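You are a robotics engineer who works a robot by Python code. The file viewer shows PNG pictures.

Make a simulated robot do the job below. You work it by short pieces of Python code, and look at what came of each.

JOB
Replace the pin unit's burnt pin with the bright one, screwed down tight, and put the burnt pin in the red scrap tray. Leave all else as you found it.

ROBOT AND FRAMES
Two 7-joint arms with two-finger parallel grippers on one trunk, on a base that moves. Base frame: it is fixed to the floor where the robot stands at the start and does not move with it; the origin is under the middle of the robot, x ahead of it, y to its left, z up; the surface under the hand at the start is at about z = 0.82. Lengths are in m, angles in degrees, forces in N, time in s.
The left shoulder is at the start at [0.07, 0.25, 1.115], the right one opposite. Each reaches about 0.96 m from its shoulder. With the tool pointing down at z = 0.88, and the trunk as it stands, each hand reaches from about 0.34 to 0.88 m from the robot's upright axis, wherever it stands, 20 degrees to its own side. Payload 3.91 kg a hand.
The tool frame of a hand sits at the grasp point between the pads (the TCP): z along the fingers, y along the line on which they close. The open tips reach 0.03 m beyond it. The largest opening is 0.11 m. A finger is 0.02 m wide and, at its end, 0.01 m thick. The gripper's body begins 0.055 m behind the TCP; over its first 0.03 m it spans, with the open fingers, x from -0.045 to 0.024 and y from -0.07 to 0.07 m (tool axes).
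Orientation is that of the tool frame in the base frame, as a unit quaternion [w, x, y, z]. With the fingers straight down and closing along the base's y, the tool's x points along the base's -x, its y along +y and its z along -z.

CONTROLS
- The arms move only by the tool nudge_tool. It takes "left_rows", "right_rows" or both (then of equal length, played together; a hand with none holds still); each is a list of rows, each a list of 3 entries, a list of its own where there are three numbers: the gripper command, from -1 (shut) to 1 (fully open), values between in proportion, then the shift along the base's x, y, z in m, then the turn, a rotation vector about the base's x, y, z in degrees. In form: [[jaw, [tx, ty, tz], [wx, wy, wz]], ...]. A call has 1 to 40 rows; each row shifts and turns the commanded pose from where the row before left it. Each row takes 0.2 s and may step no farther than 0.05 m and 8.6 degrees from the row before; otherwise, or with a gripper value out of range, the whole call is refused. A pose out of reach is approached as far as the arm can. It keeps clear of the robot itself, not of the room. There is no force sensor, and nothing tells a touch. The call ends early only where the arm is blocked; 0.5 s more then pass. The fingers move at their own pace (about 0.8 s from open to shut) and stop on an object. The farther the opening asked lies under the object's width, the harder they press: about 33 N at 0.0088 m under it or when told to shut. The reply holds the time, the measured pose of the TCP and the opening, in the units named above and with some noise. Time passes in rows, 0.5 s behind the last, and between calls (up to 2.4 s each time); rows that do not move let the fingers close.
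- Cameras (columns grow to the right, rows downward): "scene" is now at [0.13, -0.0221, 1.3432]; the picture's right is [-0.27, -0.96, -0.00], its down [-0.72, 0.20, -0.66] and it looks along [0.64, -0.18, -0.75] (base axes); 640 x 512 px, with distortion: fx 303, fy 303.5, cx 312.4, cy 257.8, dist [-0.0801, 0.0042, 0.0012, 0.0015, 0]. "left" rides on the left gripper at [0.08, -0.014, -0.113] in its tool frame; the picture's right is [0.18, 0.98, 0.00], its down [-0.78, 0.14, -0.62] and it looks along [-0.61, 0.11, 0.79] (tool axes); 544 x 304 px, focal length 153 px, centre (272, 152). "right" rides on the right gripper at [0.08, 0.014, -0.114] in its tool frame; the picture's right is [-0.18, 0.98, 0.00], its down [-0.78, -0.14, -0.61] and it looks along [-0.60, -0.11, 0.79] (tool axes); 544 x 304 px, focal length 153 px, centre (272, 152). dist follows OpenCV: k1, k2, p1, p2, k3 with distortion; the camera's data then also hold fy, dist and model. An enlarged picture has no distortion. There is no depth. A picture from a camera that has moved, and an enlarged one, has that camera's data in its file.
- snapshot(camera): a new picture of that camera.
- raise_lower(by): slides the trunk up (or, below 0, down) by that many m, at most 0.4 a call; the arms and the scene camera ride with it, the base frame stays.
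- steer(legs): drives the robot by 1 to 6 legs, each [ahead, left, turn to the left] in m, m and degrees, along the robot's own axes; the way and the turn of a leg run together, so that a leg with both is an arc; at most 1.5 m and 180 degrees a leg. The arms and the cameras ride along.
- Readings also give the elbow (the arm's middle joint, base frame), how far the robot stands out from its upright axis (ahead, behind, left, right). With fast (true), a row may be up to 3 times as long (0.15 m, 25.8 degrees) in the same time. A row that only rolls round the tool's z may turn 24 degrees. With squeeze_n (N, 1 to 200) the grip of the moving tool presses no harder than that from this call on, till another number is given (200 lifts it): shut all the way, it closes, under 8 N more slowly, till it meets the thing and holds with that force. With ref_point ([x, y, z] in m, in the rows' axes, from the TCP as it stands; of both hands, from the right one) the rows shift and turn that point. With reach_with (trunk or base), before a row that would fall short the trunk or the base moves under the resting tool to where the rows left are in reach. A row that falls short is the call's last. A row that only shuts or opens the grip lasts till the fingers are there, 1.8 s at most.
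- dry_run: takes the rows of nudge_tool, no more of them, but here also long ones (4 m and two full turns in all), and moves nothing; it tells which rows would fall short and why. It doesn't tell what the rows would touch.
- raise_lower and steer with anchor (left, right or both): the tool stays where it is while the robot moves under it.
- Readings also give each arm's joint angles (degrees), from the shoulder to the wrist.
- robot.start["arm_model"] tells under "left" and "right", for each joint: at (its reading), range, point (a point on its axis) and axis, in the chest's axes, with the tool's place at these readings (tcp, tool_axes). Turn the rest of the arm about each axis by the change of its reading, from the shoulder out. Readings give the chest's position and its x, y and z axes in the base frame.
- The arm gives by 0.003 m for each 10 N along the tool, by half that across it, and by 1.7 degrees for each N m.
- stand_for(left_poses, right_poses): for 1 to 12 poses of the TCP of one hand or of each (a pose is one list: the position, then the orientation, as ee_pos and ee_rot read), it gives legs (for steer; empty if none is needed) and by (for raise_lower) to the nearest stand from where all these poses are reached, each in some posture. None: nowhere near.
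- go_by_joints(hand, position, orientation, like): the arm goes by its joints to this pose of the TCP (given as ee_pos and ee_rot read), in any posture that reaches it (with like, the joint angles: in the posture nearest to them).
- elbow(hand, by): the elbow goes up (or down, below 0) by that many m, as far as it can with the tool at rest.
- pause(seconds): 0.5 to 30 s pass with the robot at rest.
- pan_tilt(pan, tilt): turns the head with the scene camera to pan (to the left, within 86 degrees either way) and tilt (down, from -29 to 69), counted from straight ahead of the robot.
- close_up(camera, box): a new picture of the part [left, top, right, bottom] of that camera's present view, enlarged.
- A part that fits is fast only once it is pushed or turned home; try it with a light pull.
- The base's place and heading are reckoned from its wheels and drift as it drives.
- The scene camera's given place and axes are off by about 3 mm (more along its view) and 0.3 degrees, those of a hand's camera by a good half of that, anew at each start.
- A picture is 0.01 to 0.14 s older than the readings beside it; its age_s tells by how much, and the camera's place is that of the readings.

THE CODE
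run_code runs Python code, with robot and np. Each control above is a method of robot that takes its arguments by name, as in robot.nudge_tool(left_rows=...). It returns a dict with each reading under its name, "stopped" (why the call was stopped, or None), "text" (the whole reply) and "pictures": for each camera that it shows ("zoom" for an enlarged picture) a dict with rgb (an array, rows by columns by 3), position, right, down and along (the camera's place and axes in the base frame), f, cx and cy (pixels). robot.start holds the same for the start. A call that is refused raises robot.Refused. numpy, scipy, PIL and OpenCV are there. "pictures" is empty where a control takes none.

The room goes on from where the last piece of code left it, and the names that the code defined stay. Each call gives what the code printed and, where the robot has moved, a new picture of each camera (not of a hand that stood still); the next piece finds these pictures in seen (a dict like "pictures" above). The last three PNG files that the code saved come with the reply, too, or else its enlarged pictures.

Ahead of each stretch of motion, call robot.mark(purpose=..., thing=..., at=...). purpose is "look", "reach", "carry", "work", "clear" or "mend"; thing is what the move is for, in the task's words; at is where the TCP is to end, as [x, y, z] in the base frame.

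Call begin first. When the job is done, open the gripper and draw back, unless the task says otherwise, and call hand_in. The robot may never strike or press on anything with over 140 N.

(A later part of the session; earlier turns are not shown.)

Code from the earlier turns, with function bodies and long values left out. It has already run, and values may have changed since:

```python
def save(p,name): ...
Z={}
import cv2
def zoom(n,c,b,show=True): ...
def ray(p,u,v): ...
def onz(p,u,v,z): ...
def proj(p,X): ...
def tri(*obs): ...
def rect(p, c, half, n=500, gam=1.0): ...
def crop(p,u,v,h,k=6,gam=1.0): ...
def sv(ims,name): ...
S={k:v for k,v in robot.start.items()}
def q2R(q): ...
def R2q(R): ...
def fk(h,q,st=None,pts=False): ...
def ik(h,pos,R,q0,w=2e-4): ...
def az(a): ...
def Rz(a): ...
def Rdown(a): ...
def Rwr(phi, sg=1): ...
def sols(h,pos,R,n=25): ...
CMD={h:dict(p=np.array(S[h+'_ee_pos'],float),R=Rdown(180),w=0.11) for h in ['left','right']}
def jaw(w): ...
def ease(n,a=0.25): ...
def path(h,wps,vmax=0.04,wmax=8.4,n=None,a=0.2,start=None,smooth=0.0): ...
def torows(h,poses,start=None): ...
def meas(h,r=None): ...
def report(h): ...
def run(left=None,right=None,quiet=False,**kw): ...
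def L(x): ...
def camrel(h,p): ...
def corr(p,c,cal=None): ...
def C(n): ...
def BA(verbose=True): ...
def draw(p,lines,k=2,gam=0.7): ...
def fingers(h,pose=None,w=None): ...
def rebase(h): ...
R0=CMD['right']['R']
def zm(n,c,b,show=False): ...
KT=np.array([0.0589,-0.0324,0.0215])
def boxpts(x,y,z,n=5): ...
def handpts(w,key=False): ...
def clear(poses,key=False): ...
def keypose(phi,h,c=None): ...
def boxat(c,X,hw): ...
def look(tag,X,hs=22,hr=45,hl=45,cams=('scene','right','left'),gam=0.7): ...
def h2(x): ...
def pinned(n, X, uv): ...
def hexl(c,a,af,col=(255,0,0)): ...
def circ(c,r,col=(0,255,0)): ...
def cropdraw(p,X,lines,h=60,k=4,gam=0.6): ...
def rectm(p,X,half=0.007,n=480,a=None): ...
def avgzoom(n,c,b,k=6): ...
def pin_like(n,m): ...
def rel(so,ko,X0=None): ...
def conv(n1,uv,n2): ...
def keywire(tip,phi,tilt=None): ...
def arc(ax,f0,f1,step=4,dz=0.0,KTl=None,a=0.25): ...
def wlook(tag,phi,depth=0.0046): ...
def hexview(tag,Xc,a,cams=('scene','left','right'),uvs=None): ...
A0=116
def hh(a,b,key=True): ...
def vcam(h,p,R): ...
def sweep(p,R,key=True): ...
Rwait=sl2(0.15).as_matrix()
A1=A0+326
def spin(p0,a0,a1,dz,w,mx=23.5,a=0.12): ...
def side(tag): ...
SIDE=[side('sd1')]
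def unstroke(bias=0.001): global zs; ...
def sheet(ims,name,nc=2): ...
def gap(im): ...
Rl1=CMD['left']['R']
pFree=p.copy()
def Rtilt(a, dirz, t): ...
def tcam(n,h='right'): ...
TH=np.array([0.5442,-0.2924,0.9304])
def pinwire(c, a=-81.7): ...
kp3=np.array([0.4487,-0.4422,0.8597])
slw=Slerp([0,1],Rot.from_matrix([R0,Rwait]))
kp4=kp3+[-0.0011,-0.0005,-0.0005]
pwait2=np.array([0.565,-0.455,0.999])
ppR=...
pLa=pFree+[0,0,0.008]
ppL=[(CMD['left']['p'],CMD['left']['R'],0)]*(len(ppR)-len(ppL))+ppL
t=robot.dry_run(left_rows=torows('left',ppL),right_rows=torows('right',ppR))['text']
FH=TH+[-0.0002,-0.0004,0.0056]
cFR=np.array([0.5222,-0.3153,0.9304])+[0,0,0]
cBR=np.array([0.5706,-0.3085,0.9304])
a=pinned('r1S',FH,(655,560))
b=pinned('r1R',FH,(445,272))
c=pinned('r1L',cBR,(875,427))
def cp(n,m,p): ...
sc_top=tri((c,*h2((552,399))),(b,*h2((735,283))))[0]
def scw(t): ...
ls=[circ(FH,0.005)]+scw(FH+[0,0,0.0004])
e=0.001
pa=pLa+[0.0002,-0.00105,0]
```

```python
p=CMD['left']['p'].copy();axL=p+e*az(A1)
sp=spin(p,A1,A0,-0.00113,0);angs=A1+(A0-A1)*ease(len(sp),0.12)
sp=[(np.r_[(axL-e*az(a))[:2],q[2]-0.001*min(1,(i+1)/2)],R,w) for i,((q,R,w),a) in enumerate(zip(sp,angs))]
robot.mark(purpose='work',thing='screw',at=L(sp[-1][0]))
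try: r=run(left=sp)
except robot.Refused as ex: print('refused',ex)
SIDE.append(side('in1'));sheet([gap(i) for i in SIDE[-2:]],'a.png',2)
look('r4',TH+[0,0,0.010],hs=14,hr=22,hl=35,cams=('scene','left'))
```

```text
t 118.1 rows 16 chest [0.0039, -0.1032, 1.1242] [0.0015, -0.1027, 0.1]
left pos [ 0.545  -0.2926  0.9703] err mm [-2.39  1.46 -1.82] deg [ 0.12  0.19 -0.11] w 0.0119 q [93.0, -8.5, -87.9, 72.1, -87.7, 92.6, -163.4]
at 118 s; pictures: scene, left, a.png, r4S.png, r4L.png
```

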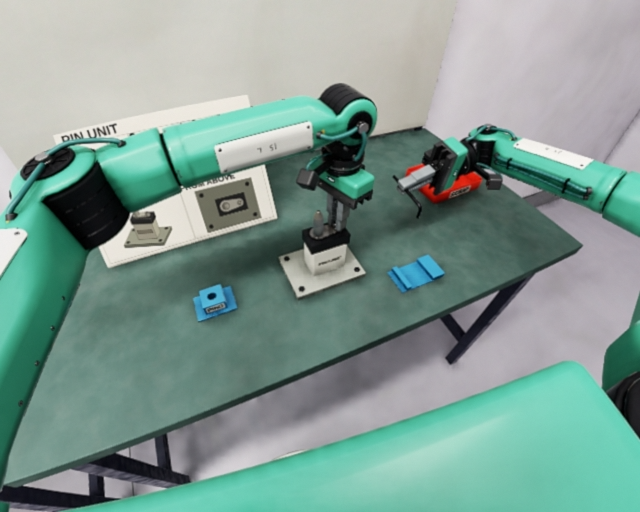

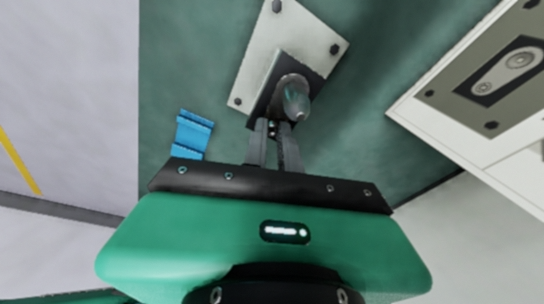

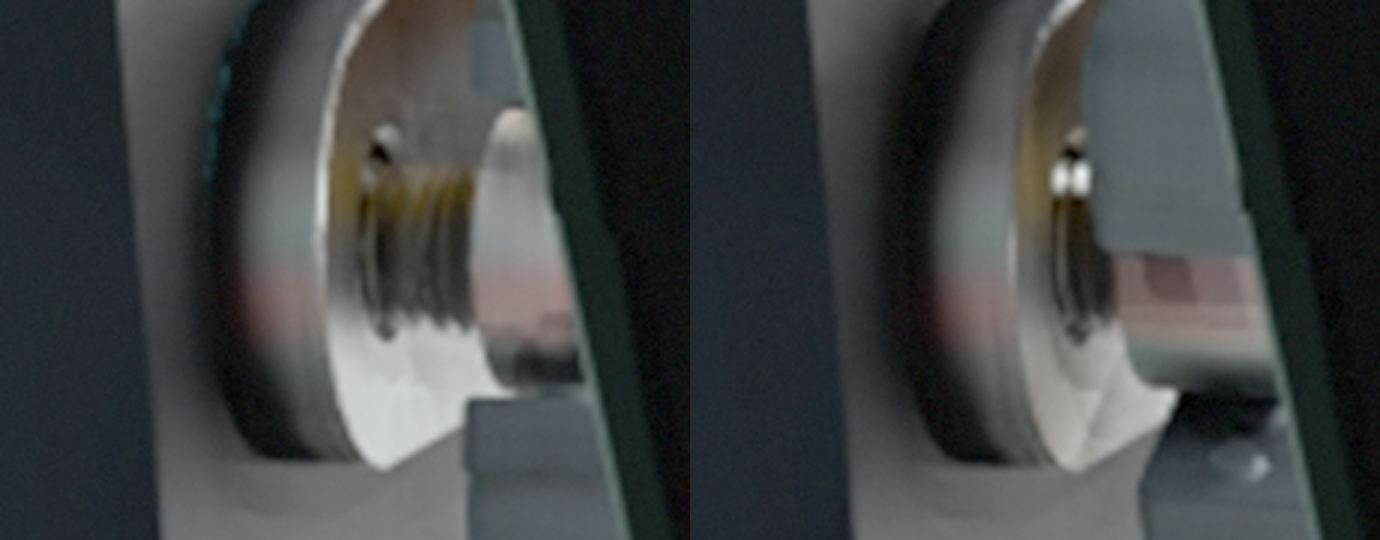

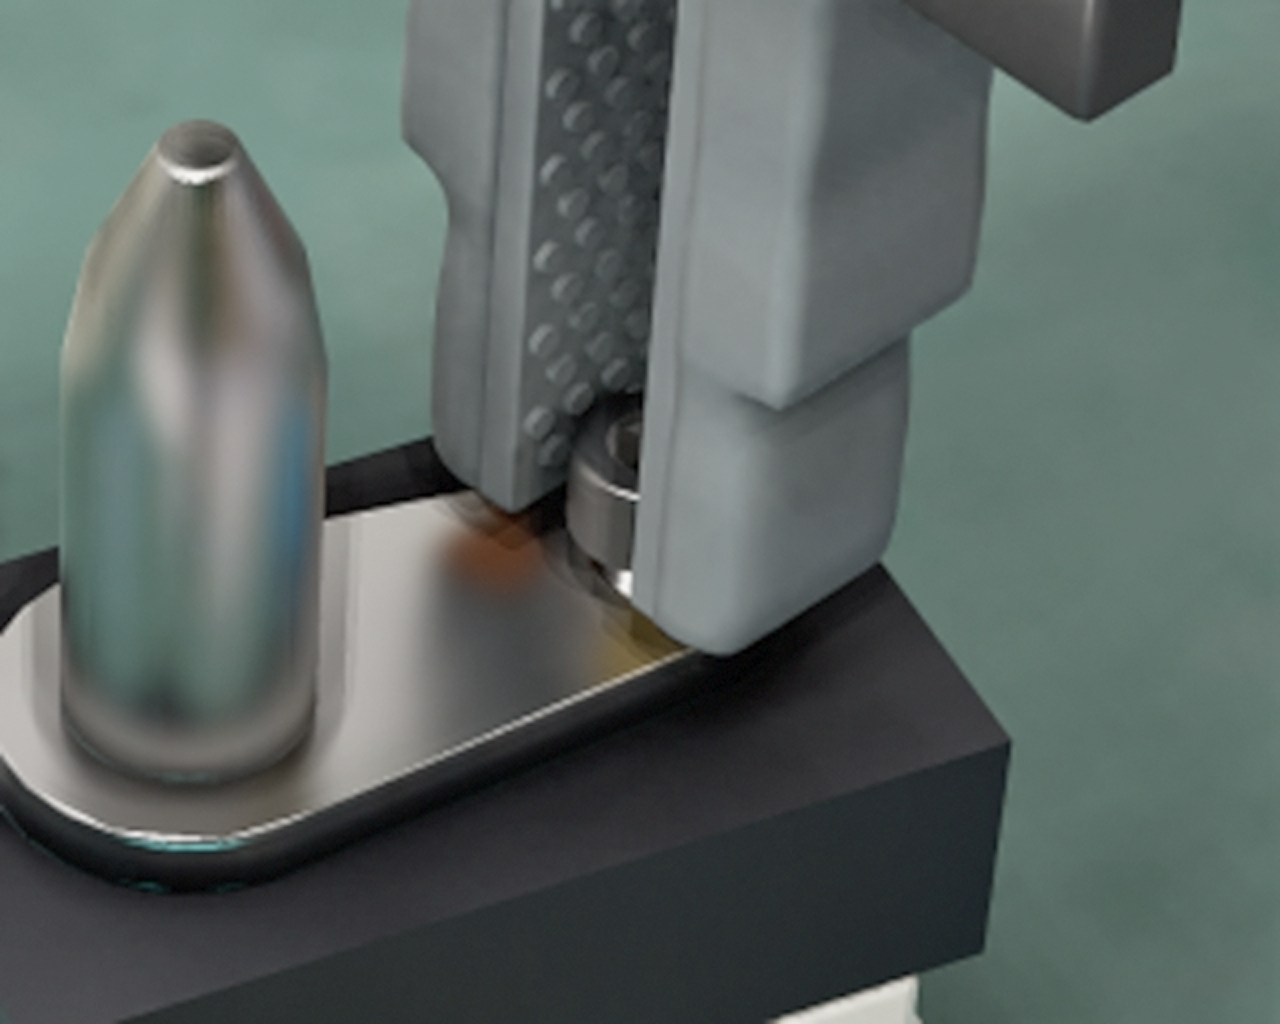

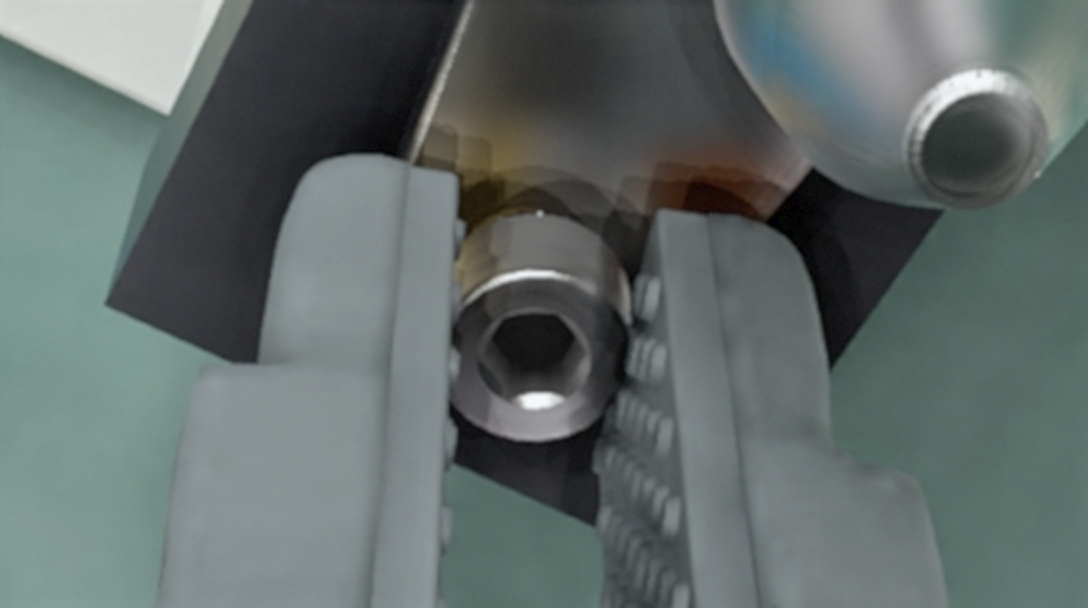

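```python
def instroke(up=0.0,ang=326):
    p=CMD['left']['p'];pz=np.r_[axL[:2],p[2]+up]
    a_now=A0;top=A0+ang
    back=spin(p,A0,top,0,0.017);back=[(p+(pz-p)*min(1,(i+1)/4),R,w) for i,(q,R,w) in enumerate(back)]
    fw=spin(pz,top,A0,-0.00125*ang/360,0)
    r=run(left=[(p,CMD['left']['R'],0.017)]+back+[back[-1],(pz,Rdown(top),0.0)]+fw,quiet=True)
    report('left');print(S['chest position']);SIDE.append(side('sd%d'%(len(SIDE)+1)))
robot.mark(purpose='work',thing='screw',at=L(CMD['left']['p']+[0,0,-0.0025]))
instroke(0.0016);instroke(0.0)
sheet([gap(i) for i in SIDE[-3:]],'a.png',2)
look('r5',TH+[0,0,0.010],hs=14,hr=22,hl=35,cams=('left',))
```

```text
left pos [ 0.5447 -0.2922  0.9705] err mm [-2.25  0.96 -2.09] deg [ 0.19 -0.12 -0.11] w 0.0121 q [93.0, -8.3, -87.9, 72.6, -87.9, 92.4, -163.1]
[0.0045, -0.1032, 1.1257]
left pos [ 0.5439 -0.2917  0.9697] err mm [-3.05  1.46 -1.76] deg [ 0.25 -0.02 -0.11] w 0.0118 q [93.0, -8.5, -88.0, 72.3, -87.9, 92.5, -163.4]
[0.004, -0.1029, 1.1235]
at 134 s; pictures: scene, a.png, r5L.png
```

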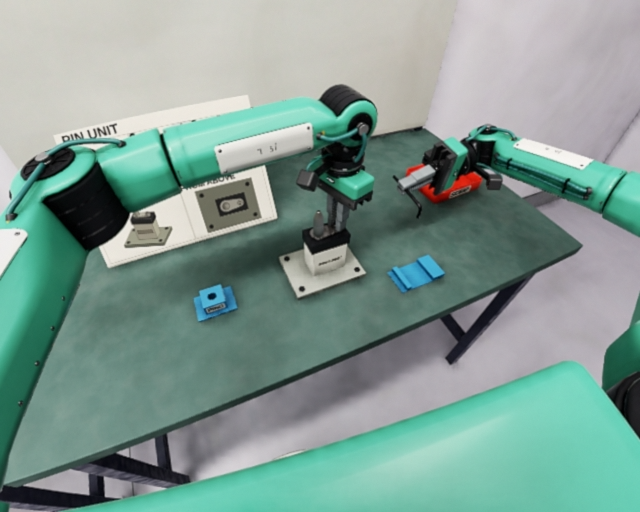

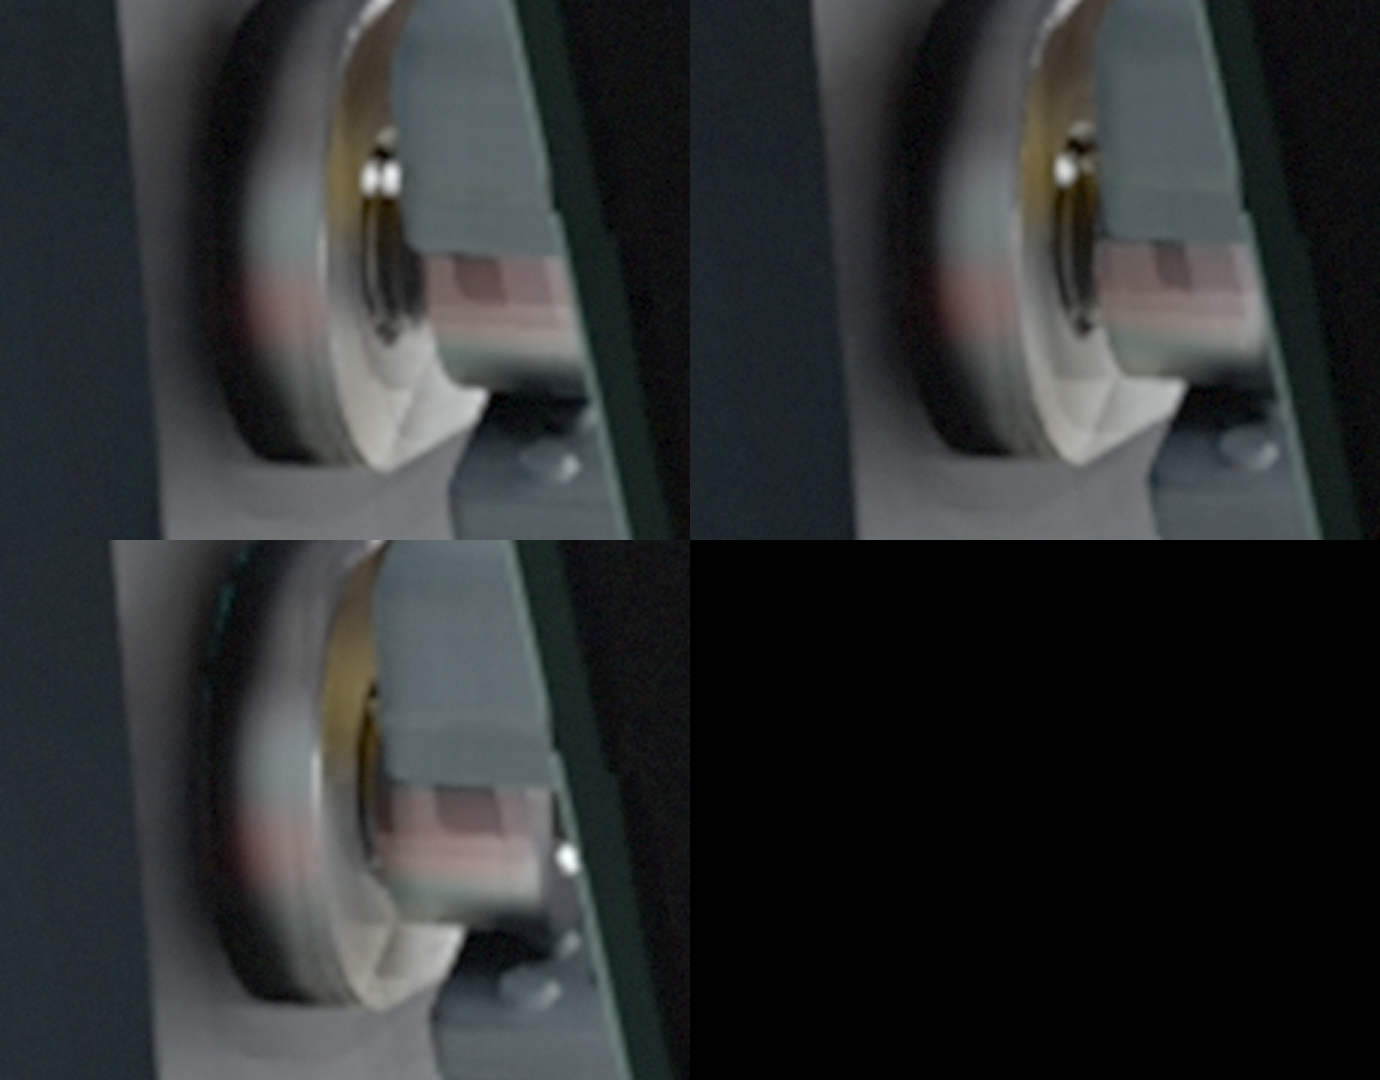

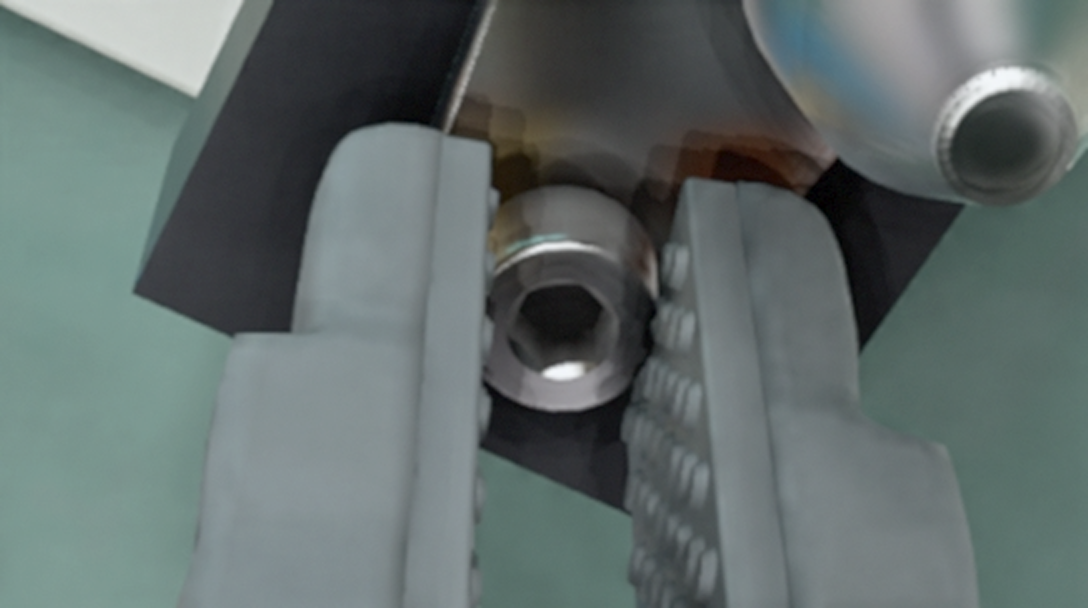

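```python
def hexL(tag,zhead):
    # rectified top view of the socket from the left camera, with the commanded tool pose as reference
    zm(tag,'left',[258,120,286,144]);c=corr(vcam('left',CMD['left']['p'],CMD['left']['R']),'left')
    for k in ('f','cx','cy','rgb'): c[k]=Z[tag][k]
    ctr=np.r_[CMD['left']['p'][:2],CMD['left']['p'][2]-0.03+zhead]
    return rect(c,ctr,0.008,520,0.6)
HX=[hexL('hx1',0.0065)]
instroke(0.0002)
HX.append(hexL('hx2',0.0065))
sv(HX,'b.png');sheet([gap(i) for i in SIDE[-2:]],'a.png',2)
```

```text
left pos [ 0.5444 -0.2917  0.9666] err mm [-2.55  1.46 -3.92] deg [ 0.26 -0.02 -0.17] w 0.012 q [92.6, -8.3, -88.4, 72.6, -88.1, 92.0, -163.1]
[0.0033, -0.1023, 1.1275]
at 142 s; pictures: scene, b.png, a.png
```

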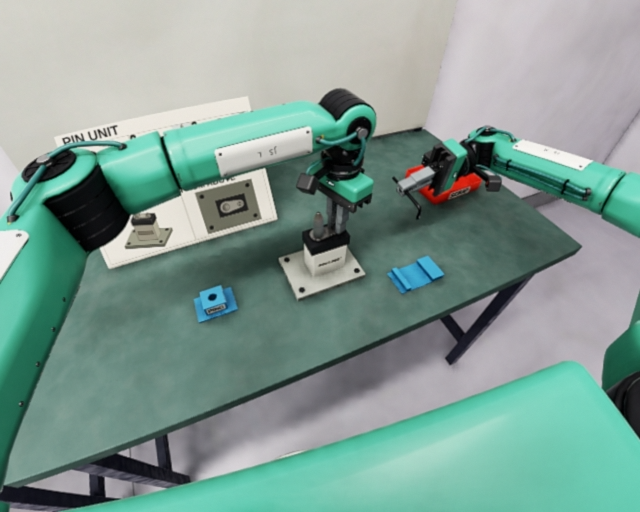

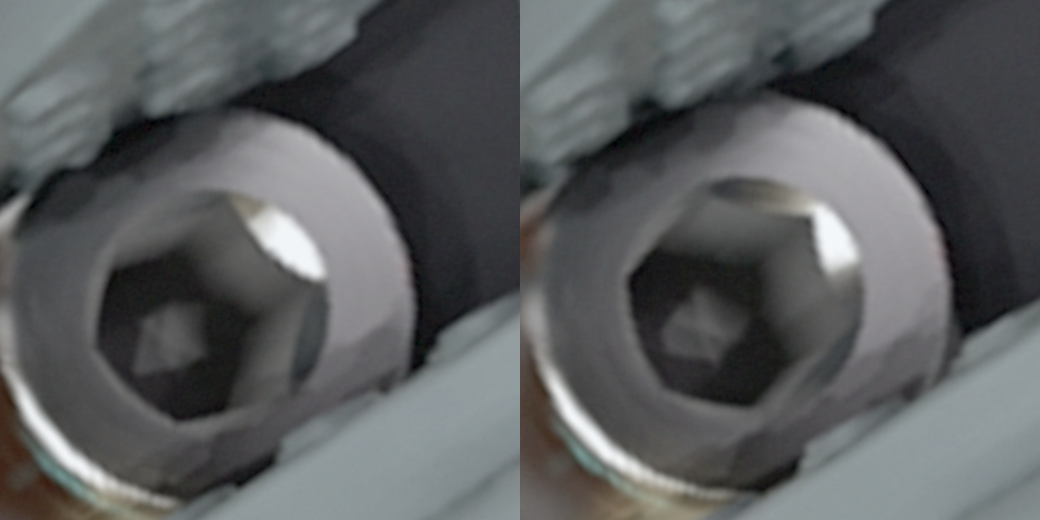

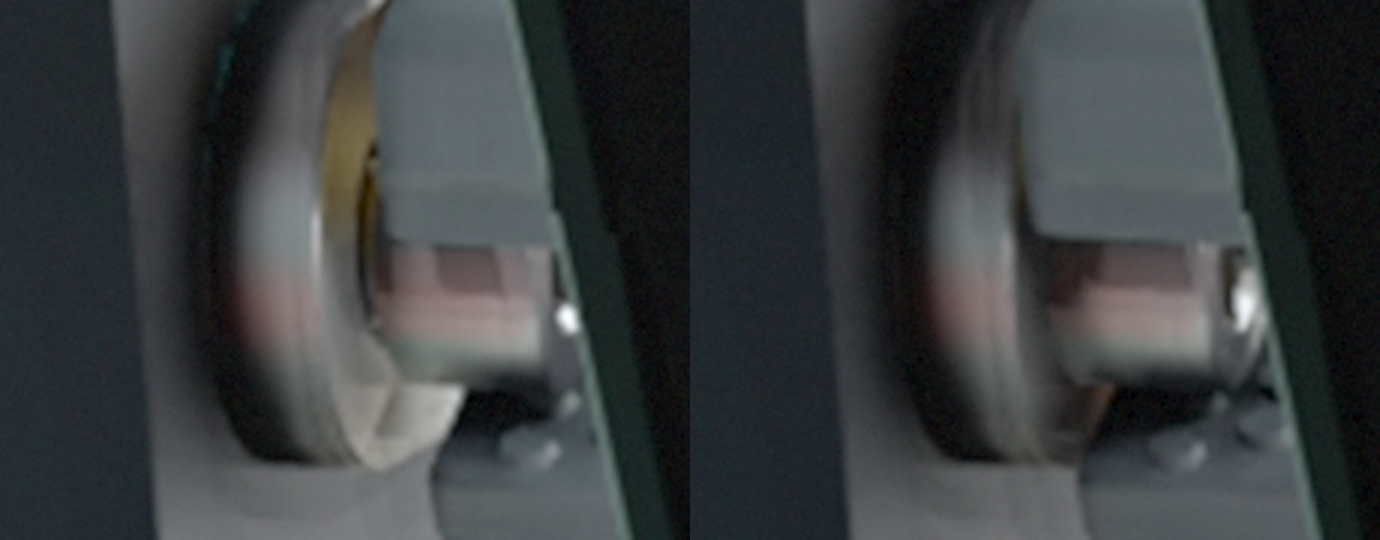

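```python
avgzoom('z1','right',[245,87,265,101],4);sv([draw(C('z1'),[],gam=0.5)],'a.png')
zm('z2','scene',boxat('scene',TH+[0,0,0.008],10));sv([draw(C('z2'),[],gam=0.55)],'b.png')
```

```text
1.4298248030440606
at 142 s; pictures: a.png, b.png
```

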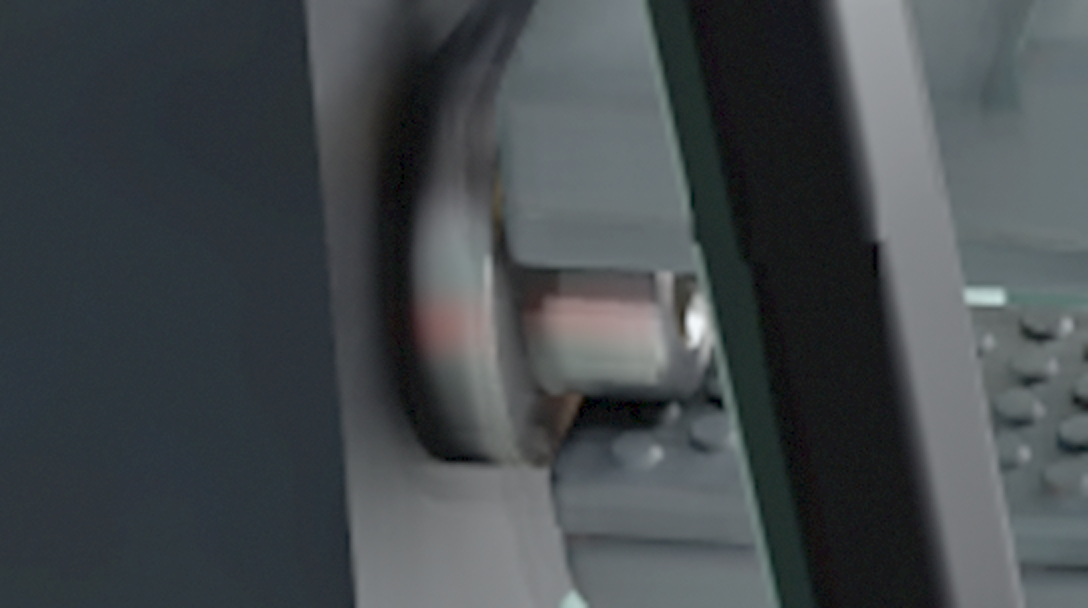

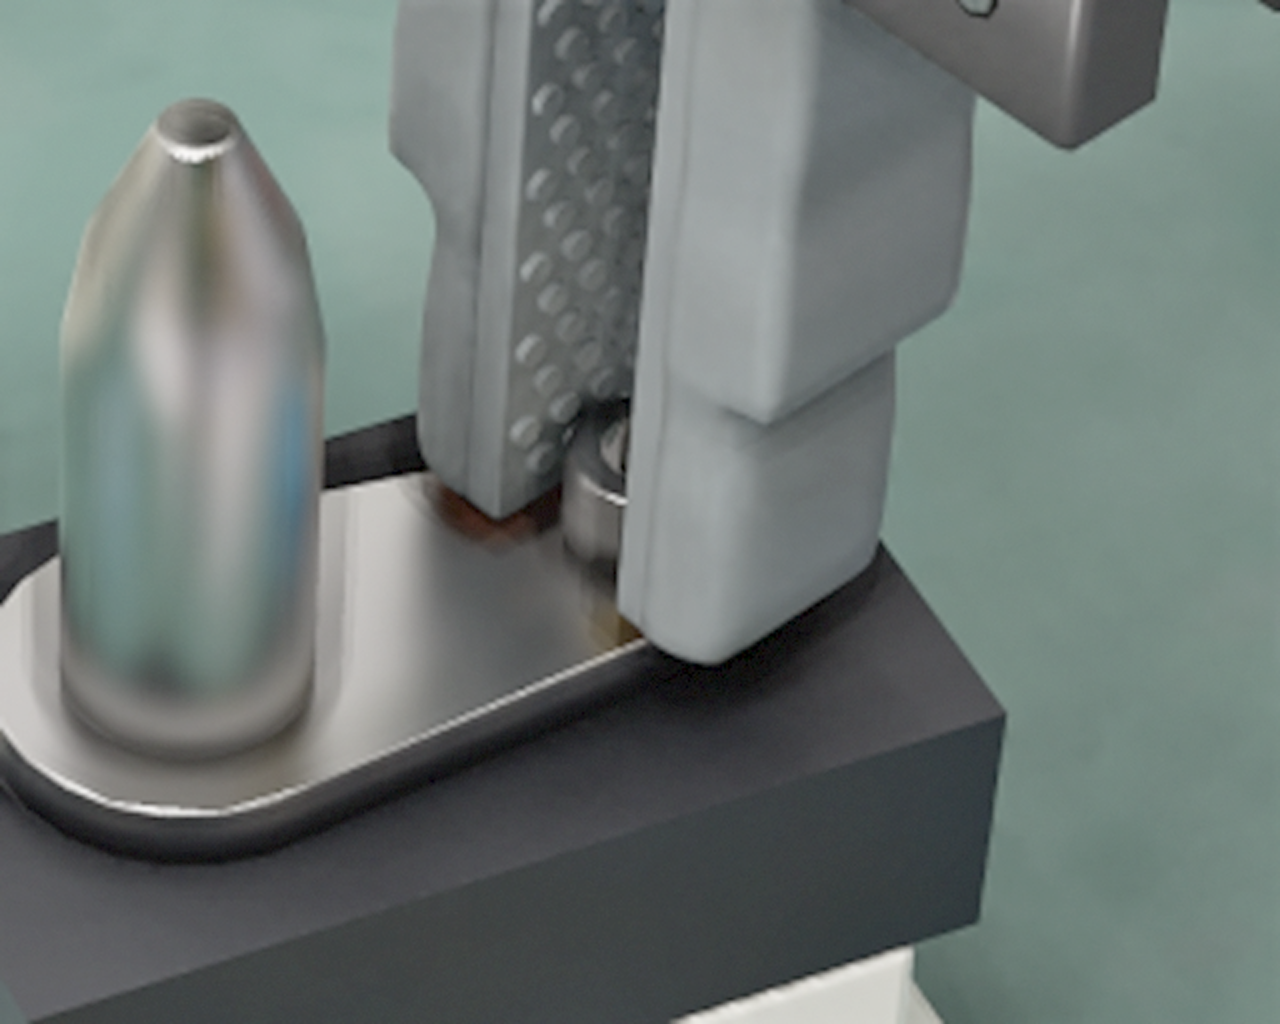

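```python
p=CMD['left']['p'].copy();top=A0+240;pz=p+[0,0,0.002]
back=spin(p,A0,top,0,0.017);back=[(p+(pz-p)*min(1,(i+1)/2),R,w) for i,(q,R,w) in enumerate(back)]
robot.mark(purpose='work',thing='screw',at=L(pz))
r=run(left=[(p,CMD['left']['R'],0.017)]+back+[back[-1],(pz,Rdown(top),0.0)],quiet=True)
def hexT(tag):
    zm(tag,'left',[260,121,284,143]);return draw(C(tag),[],1,0.6)[:,120:424]
HT=[hexT('ht0')]
r=run(left=spin(pz,top,top-130,-0.0004,0,a=0.2));HT.append(hexT('ht1'))
sv(HT,'a.png');SIDE.append(side('sdx'));sheet([gap(i) for i in SIDE[-2:]],'b.png',2)
```

```text
t 147.8 rows 7 chest [0.0028, -0.1029, 1.1261] [0.0014, -0.1026, 0.1]
left pos [ 0.5439 -0.2905  0.9693] err mm [-3.05  2.66 -2.82] deg [0.02 0.26 0.16] w 0.0119 q [93.6, -8.4, -89.1, 72.4, -86.7, 91.4, -53.2]
at 148 s; pictures: scene, left, a.png, b.png
```

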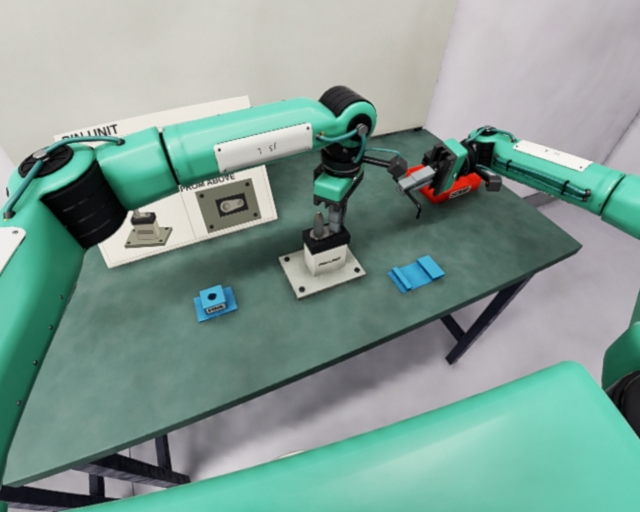

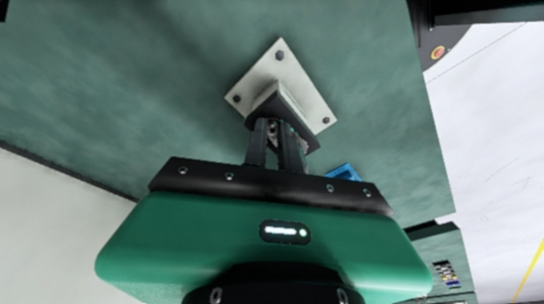

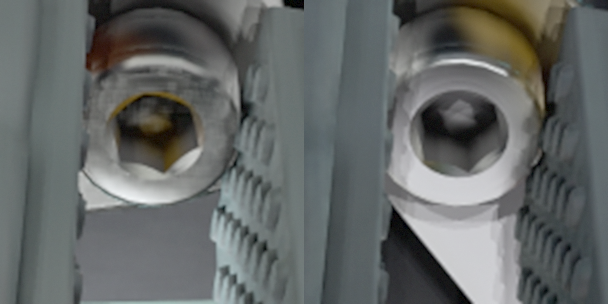

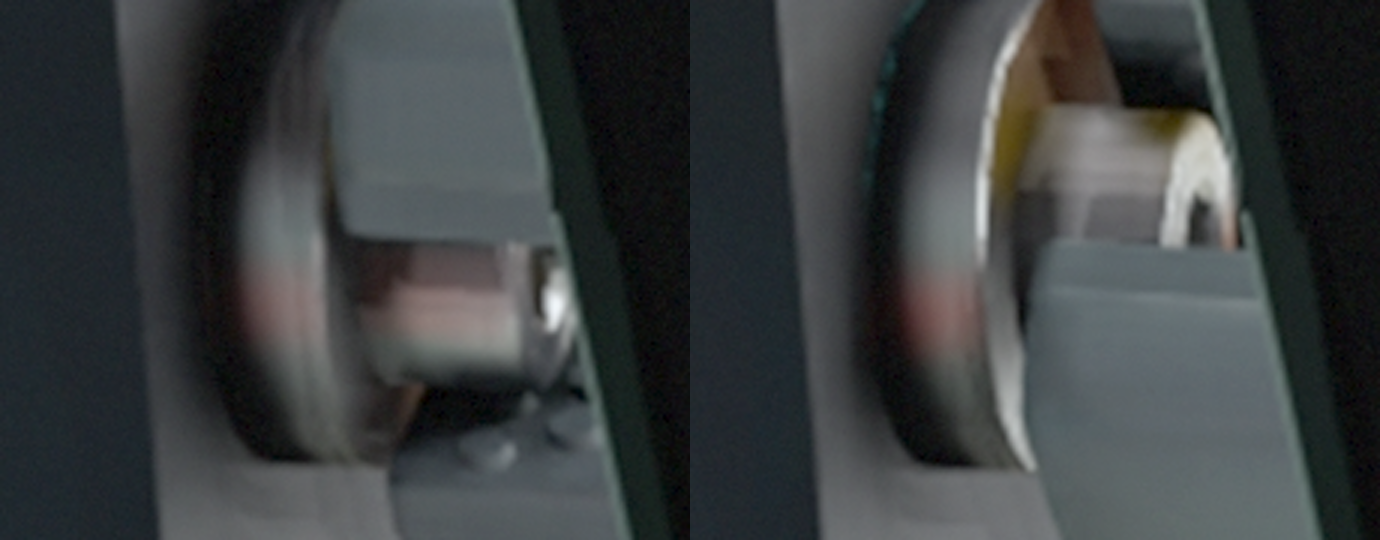

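```python
p=CMD['left']['p'].copy()
r=run(left=spin(p,top-130,top-160,0,0,mx=12,a=0.3));HT.append(hexT('ht2'))
sv([cv2.resize(i,None,fx=1.7,fy=1.7,interpolation=cv2.INTER_CUBIC) for i in HT],'a.png')
```

```text
t 149.0 rows 4 chest [0.0032, -0.1035, 1.126] [0.0015, -0.1027, 0.1]
left pos [ 0.5443 -0.2903  0.9695] err mm [-2.65  2.86 -2.62] deg [0.1  0.13 0.21] w 0.0119 q [93.4, -8.2, -88.8, 72.6, -87.2, 91.7, -82.9]
at 149 s; pictures: scene, left, a.png
```

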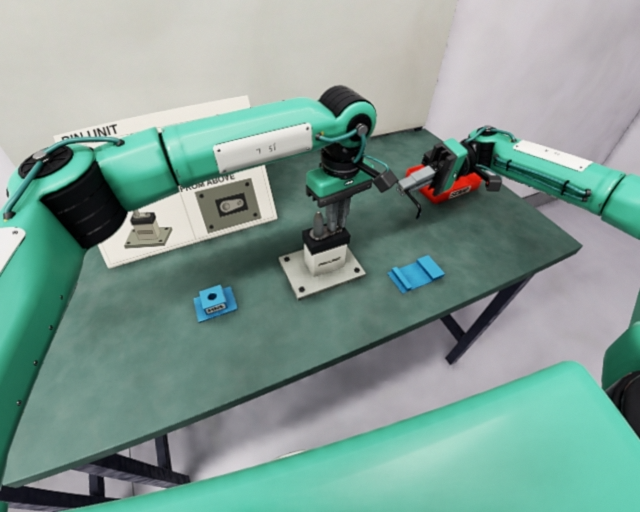

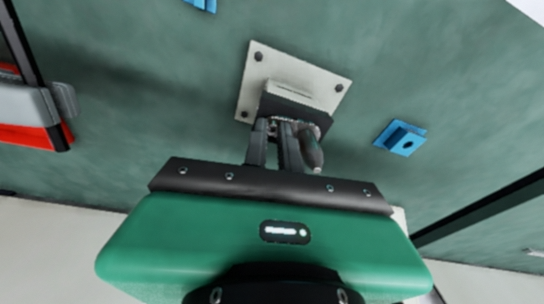

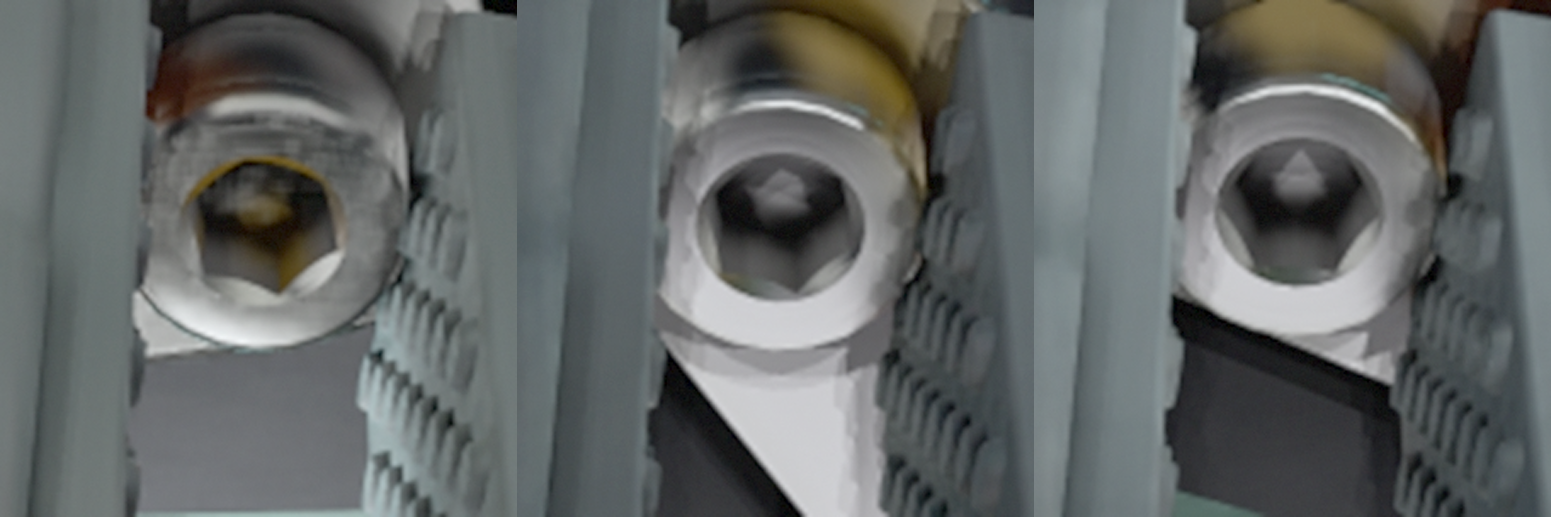

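```python
avgzoom('hx3','left',[258,120,286,144],4)
c=corr(vcam('left',CMD['left']['p'],CMD['left']['R']),'left')
for k in ('f','cx','cy','rgb'): c[k]=Z['hx3'][k]
u,v=(1299-1034)/1.7+120,212/1.7
uv=conv('ht2',(u*2+.5,v*2+.5),'hx3');ctr=onz(c,*h2(uv),CMD['left']['p'][2]-0.03+0.006);print(ctr-CMD['left']['p'])
im=rect(c,ctr,0.005,800,0.6);sv([im],'a.png')
```

```text
1.814096245335818
[-0.0029 -0.0015 -0.024 ]
at 149 s; pictures: a.png
```

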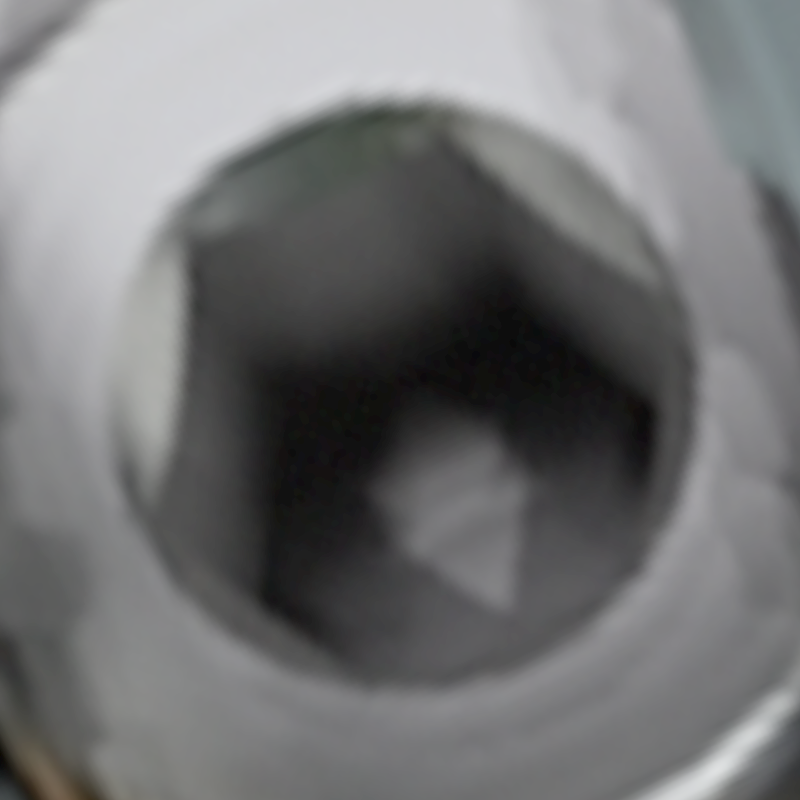

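```python
zm('g28','right',[200,50,300,106]);sv([draw(C('g10'),[],1,0.6),draw(C('g28'),[],1,0.6)],'d.png')
p=CMD['left']['p'].copy();Rc=CMD['left']['R'];PHI=-6
Xs=np.array([0.5440,-0.2927,0.9435])
pLr=np.array([0.47,-0.06,1.09])
ppL=path('left',[(p+[0,0,0.085],Rc,0.022),(pLr,Rdown(180),0.06)],vmax=0.04,a=0.25,smooth=0.5,start=dict(p=p,R=Rc,w=0.02))
pk,Rk=keypose(PHI,0.005,Xs)
ppR=path('right',[(pk+[-0.005,-0.02,0.022],Rk,0),(pk+[0,0,0.012],Rk,0),(pk,Rk,0)],vmax=0.025,a=0.3,smooth=0.5)
ppR=[(CMD['right']['p'],CMD['right']['R'],0)]*4+ppR
n=max(len(ppL),len(ppR));ppL+=[ppL[-1]]*(n-len(ppL));ppR+=[ppR[-1]]*(n-len(ppR))
print(n,clear(ppL).T,clear(ppR,True).T,hh(ppL,ppR))
t=robot.dry_run(left_rows=torows('left',ppL),right_rows=torows('right',ppR))['text'];print(t)
if t.startswith('every') and min(hh(ppL,ppR))>30:
    robot.mark(purpose='clear',thing='screw',at=L(pLr))
    r=run(left=[(p,Rc,0.02)],quiet=True)
    robot.mark(purpose='carry',thing='hex key',at=L(pk+[0,0,-0.01]))
    r=run(left=ppL,right=ppR)
    look('j1',Xs+[0,0,0.003],hs=12,hr=24,hl=22)
```

```text
12 [[ 22  48  83  99 103 108 118 135 157 175 184 184]
 [  6   6  23  38  42  49  70  99 130 152 163 163]
 [114 140 175 191 195 200 205 210 215 218 220 220]] [[126 126 126 126 119 103  79  56  40  35  25  16]
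 [162 162 162 162 154 137 115  95  69  43  30  29]
 [ 98  98  98  98  97  96  94  94  93  89  79  71]] [66, 81, 104, 128, 155, 172, 183, 196, 205, 206, 210, 212]
every row is in reach
t 152.9 rows 12 chest [0.004, -0.1016, 1.1181] [0.0014, -0.1026, 0.1]
left pos [ 0.4677 -0.0583  1.0862] err mm [-2.3  1.7 -3.8] deg [0.23 0.11 0.  ] w 0.0605 q [102.7, 25.4, -79.3, 110.5, -73.5, 100.8, -92.3]
right pos [ 0.6014 -0.3202  0.9821] err mm [1.07 0.04 1.2 ] deg [-0.16  0.09 -0.08] w 0.0058 q [76.0, 62.2, -91.1, 95.5, 2.5, 50.7, 163.4]
at 153 s; pictures: scene, right, left, j1S.png, j1R.png, j1L.png
```

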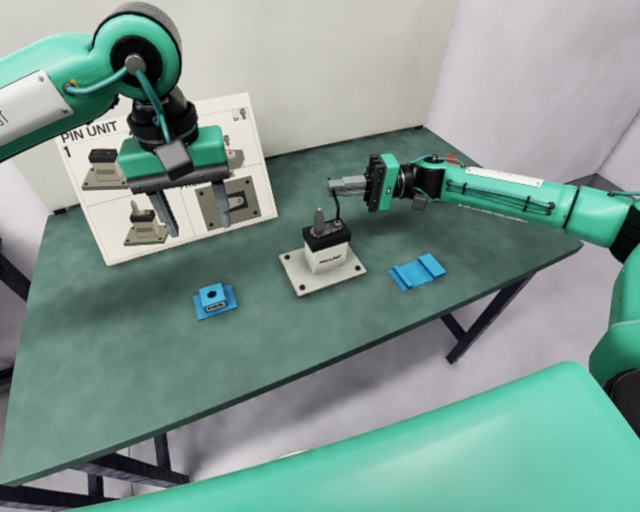

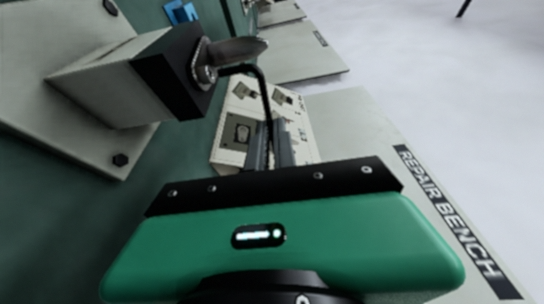

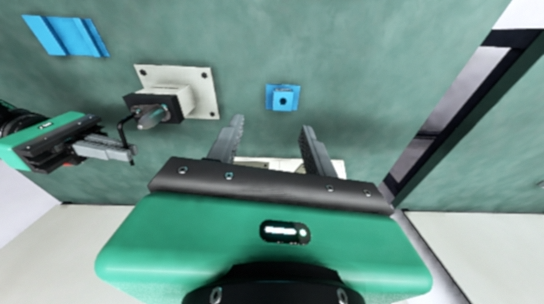

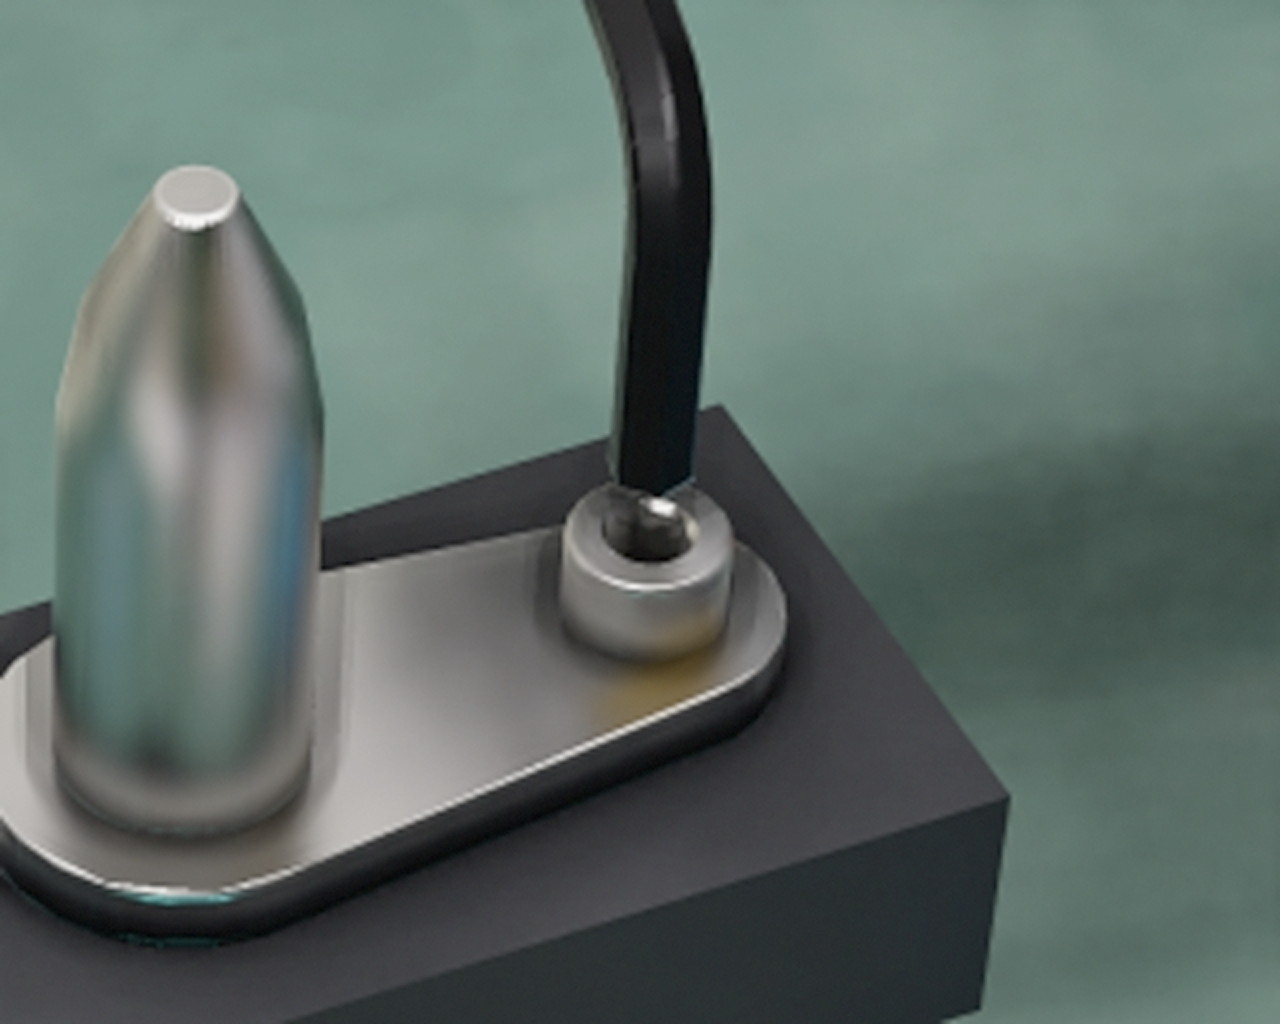

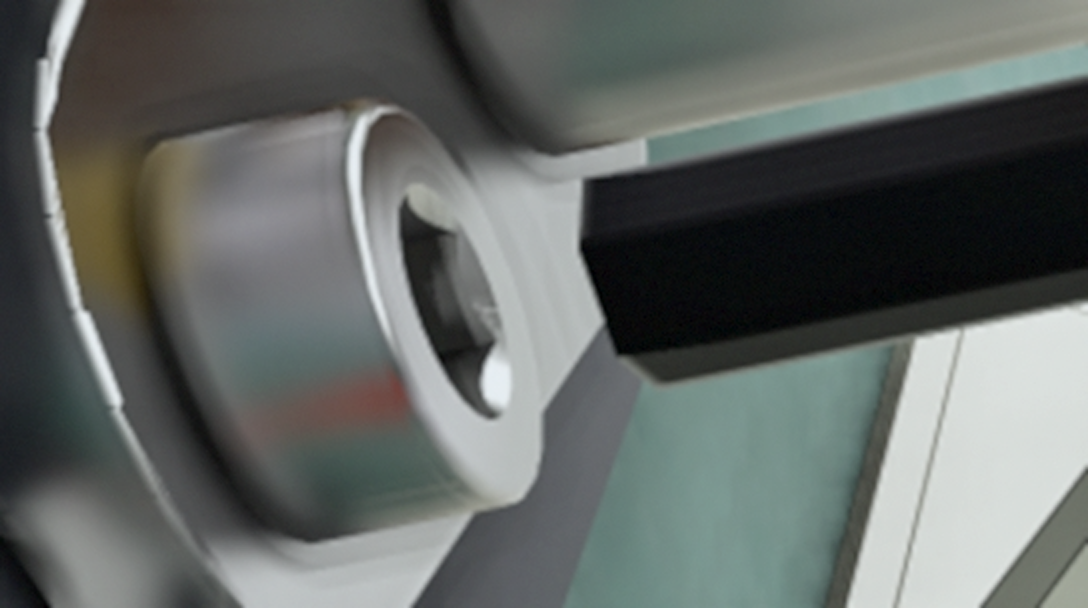

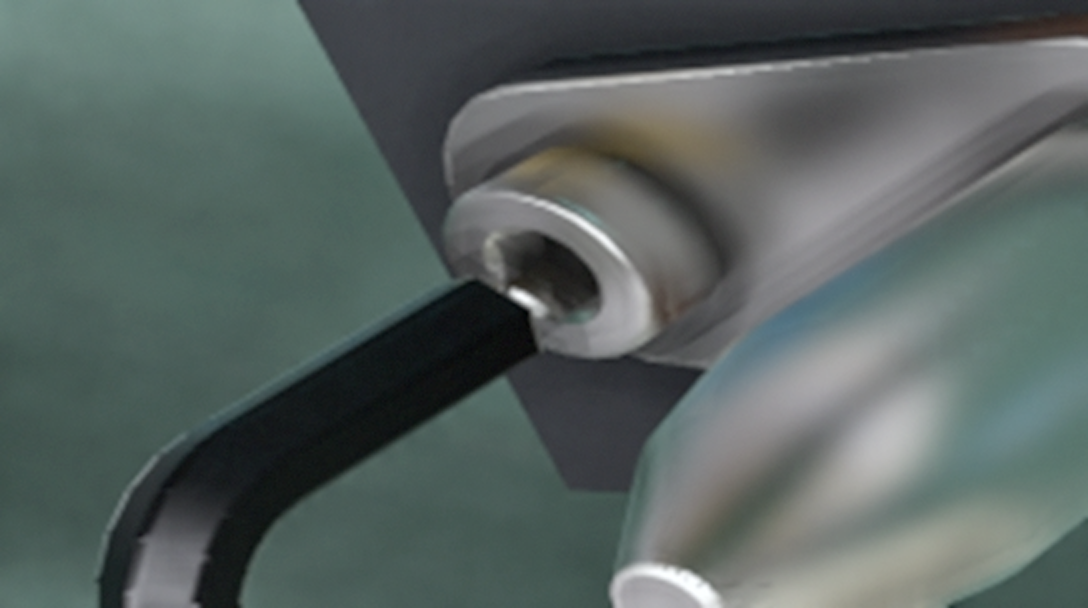

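```python
print(tri((C('j1S'),*h2((649,531))),(C('j1R'),*h2((455,300.5))),(C('j1L'),*h2((542,277)))))
d,PC=rel({'j1S':(649,531),'j1R':(455,300.5),'j1L':(542,277)},{'j1S':(654,464),'j1R':(622,282)},Xs)
K2=Xs+d
ls=[hexl(K2,PHI,0.006),circ(Xs,0.0065),hexl(Xs-[0,0,0.0004],PHI,0.0061,(0,255,0))]+[([K2+0.00346*az(PHI+60*i),K2+0.00346*az(PHI+60*i)+[0,0,0.02]],(255,0,0)) for i in (0,3,5)]
sv([cv2.resize(cropdraw(PC[n],Xs+[0,0,0.004],ls,h,270/h),(540,540)) for n,h in [('j1S',70),('j1R',150),('j1L',100)]],'a.png')
a1=[(pk+[0,0,-0.01],Rk,0)]+arc(pk+Rk@KT-[0,0,0.01],PHI,-60,6)
print(robot.dry_run(right_rows=torows('right',a1))['text'])
```

```text
(array([ 0.5433, -0.2932,  0.9443]), [0.82, 0.62, 0.55])
rel mm [ 0.553  -0.1922  6.2638] [0.1, 0.1]
every row is in reach
at 153 s; pictures: scene, a.png
```

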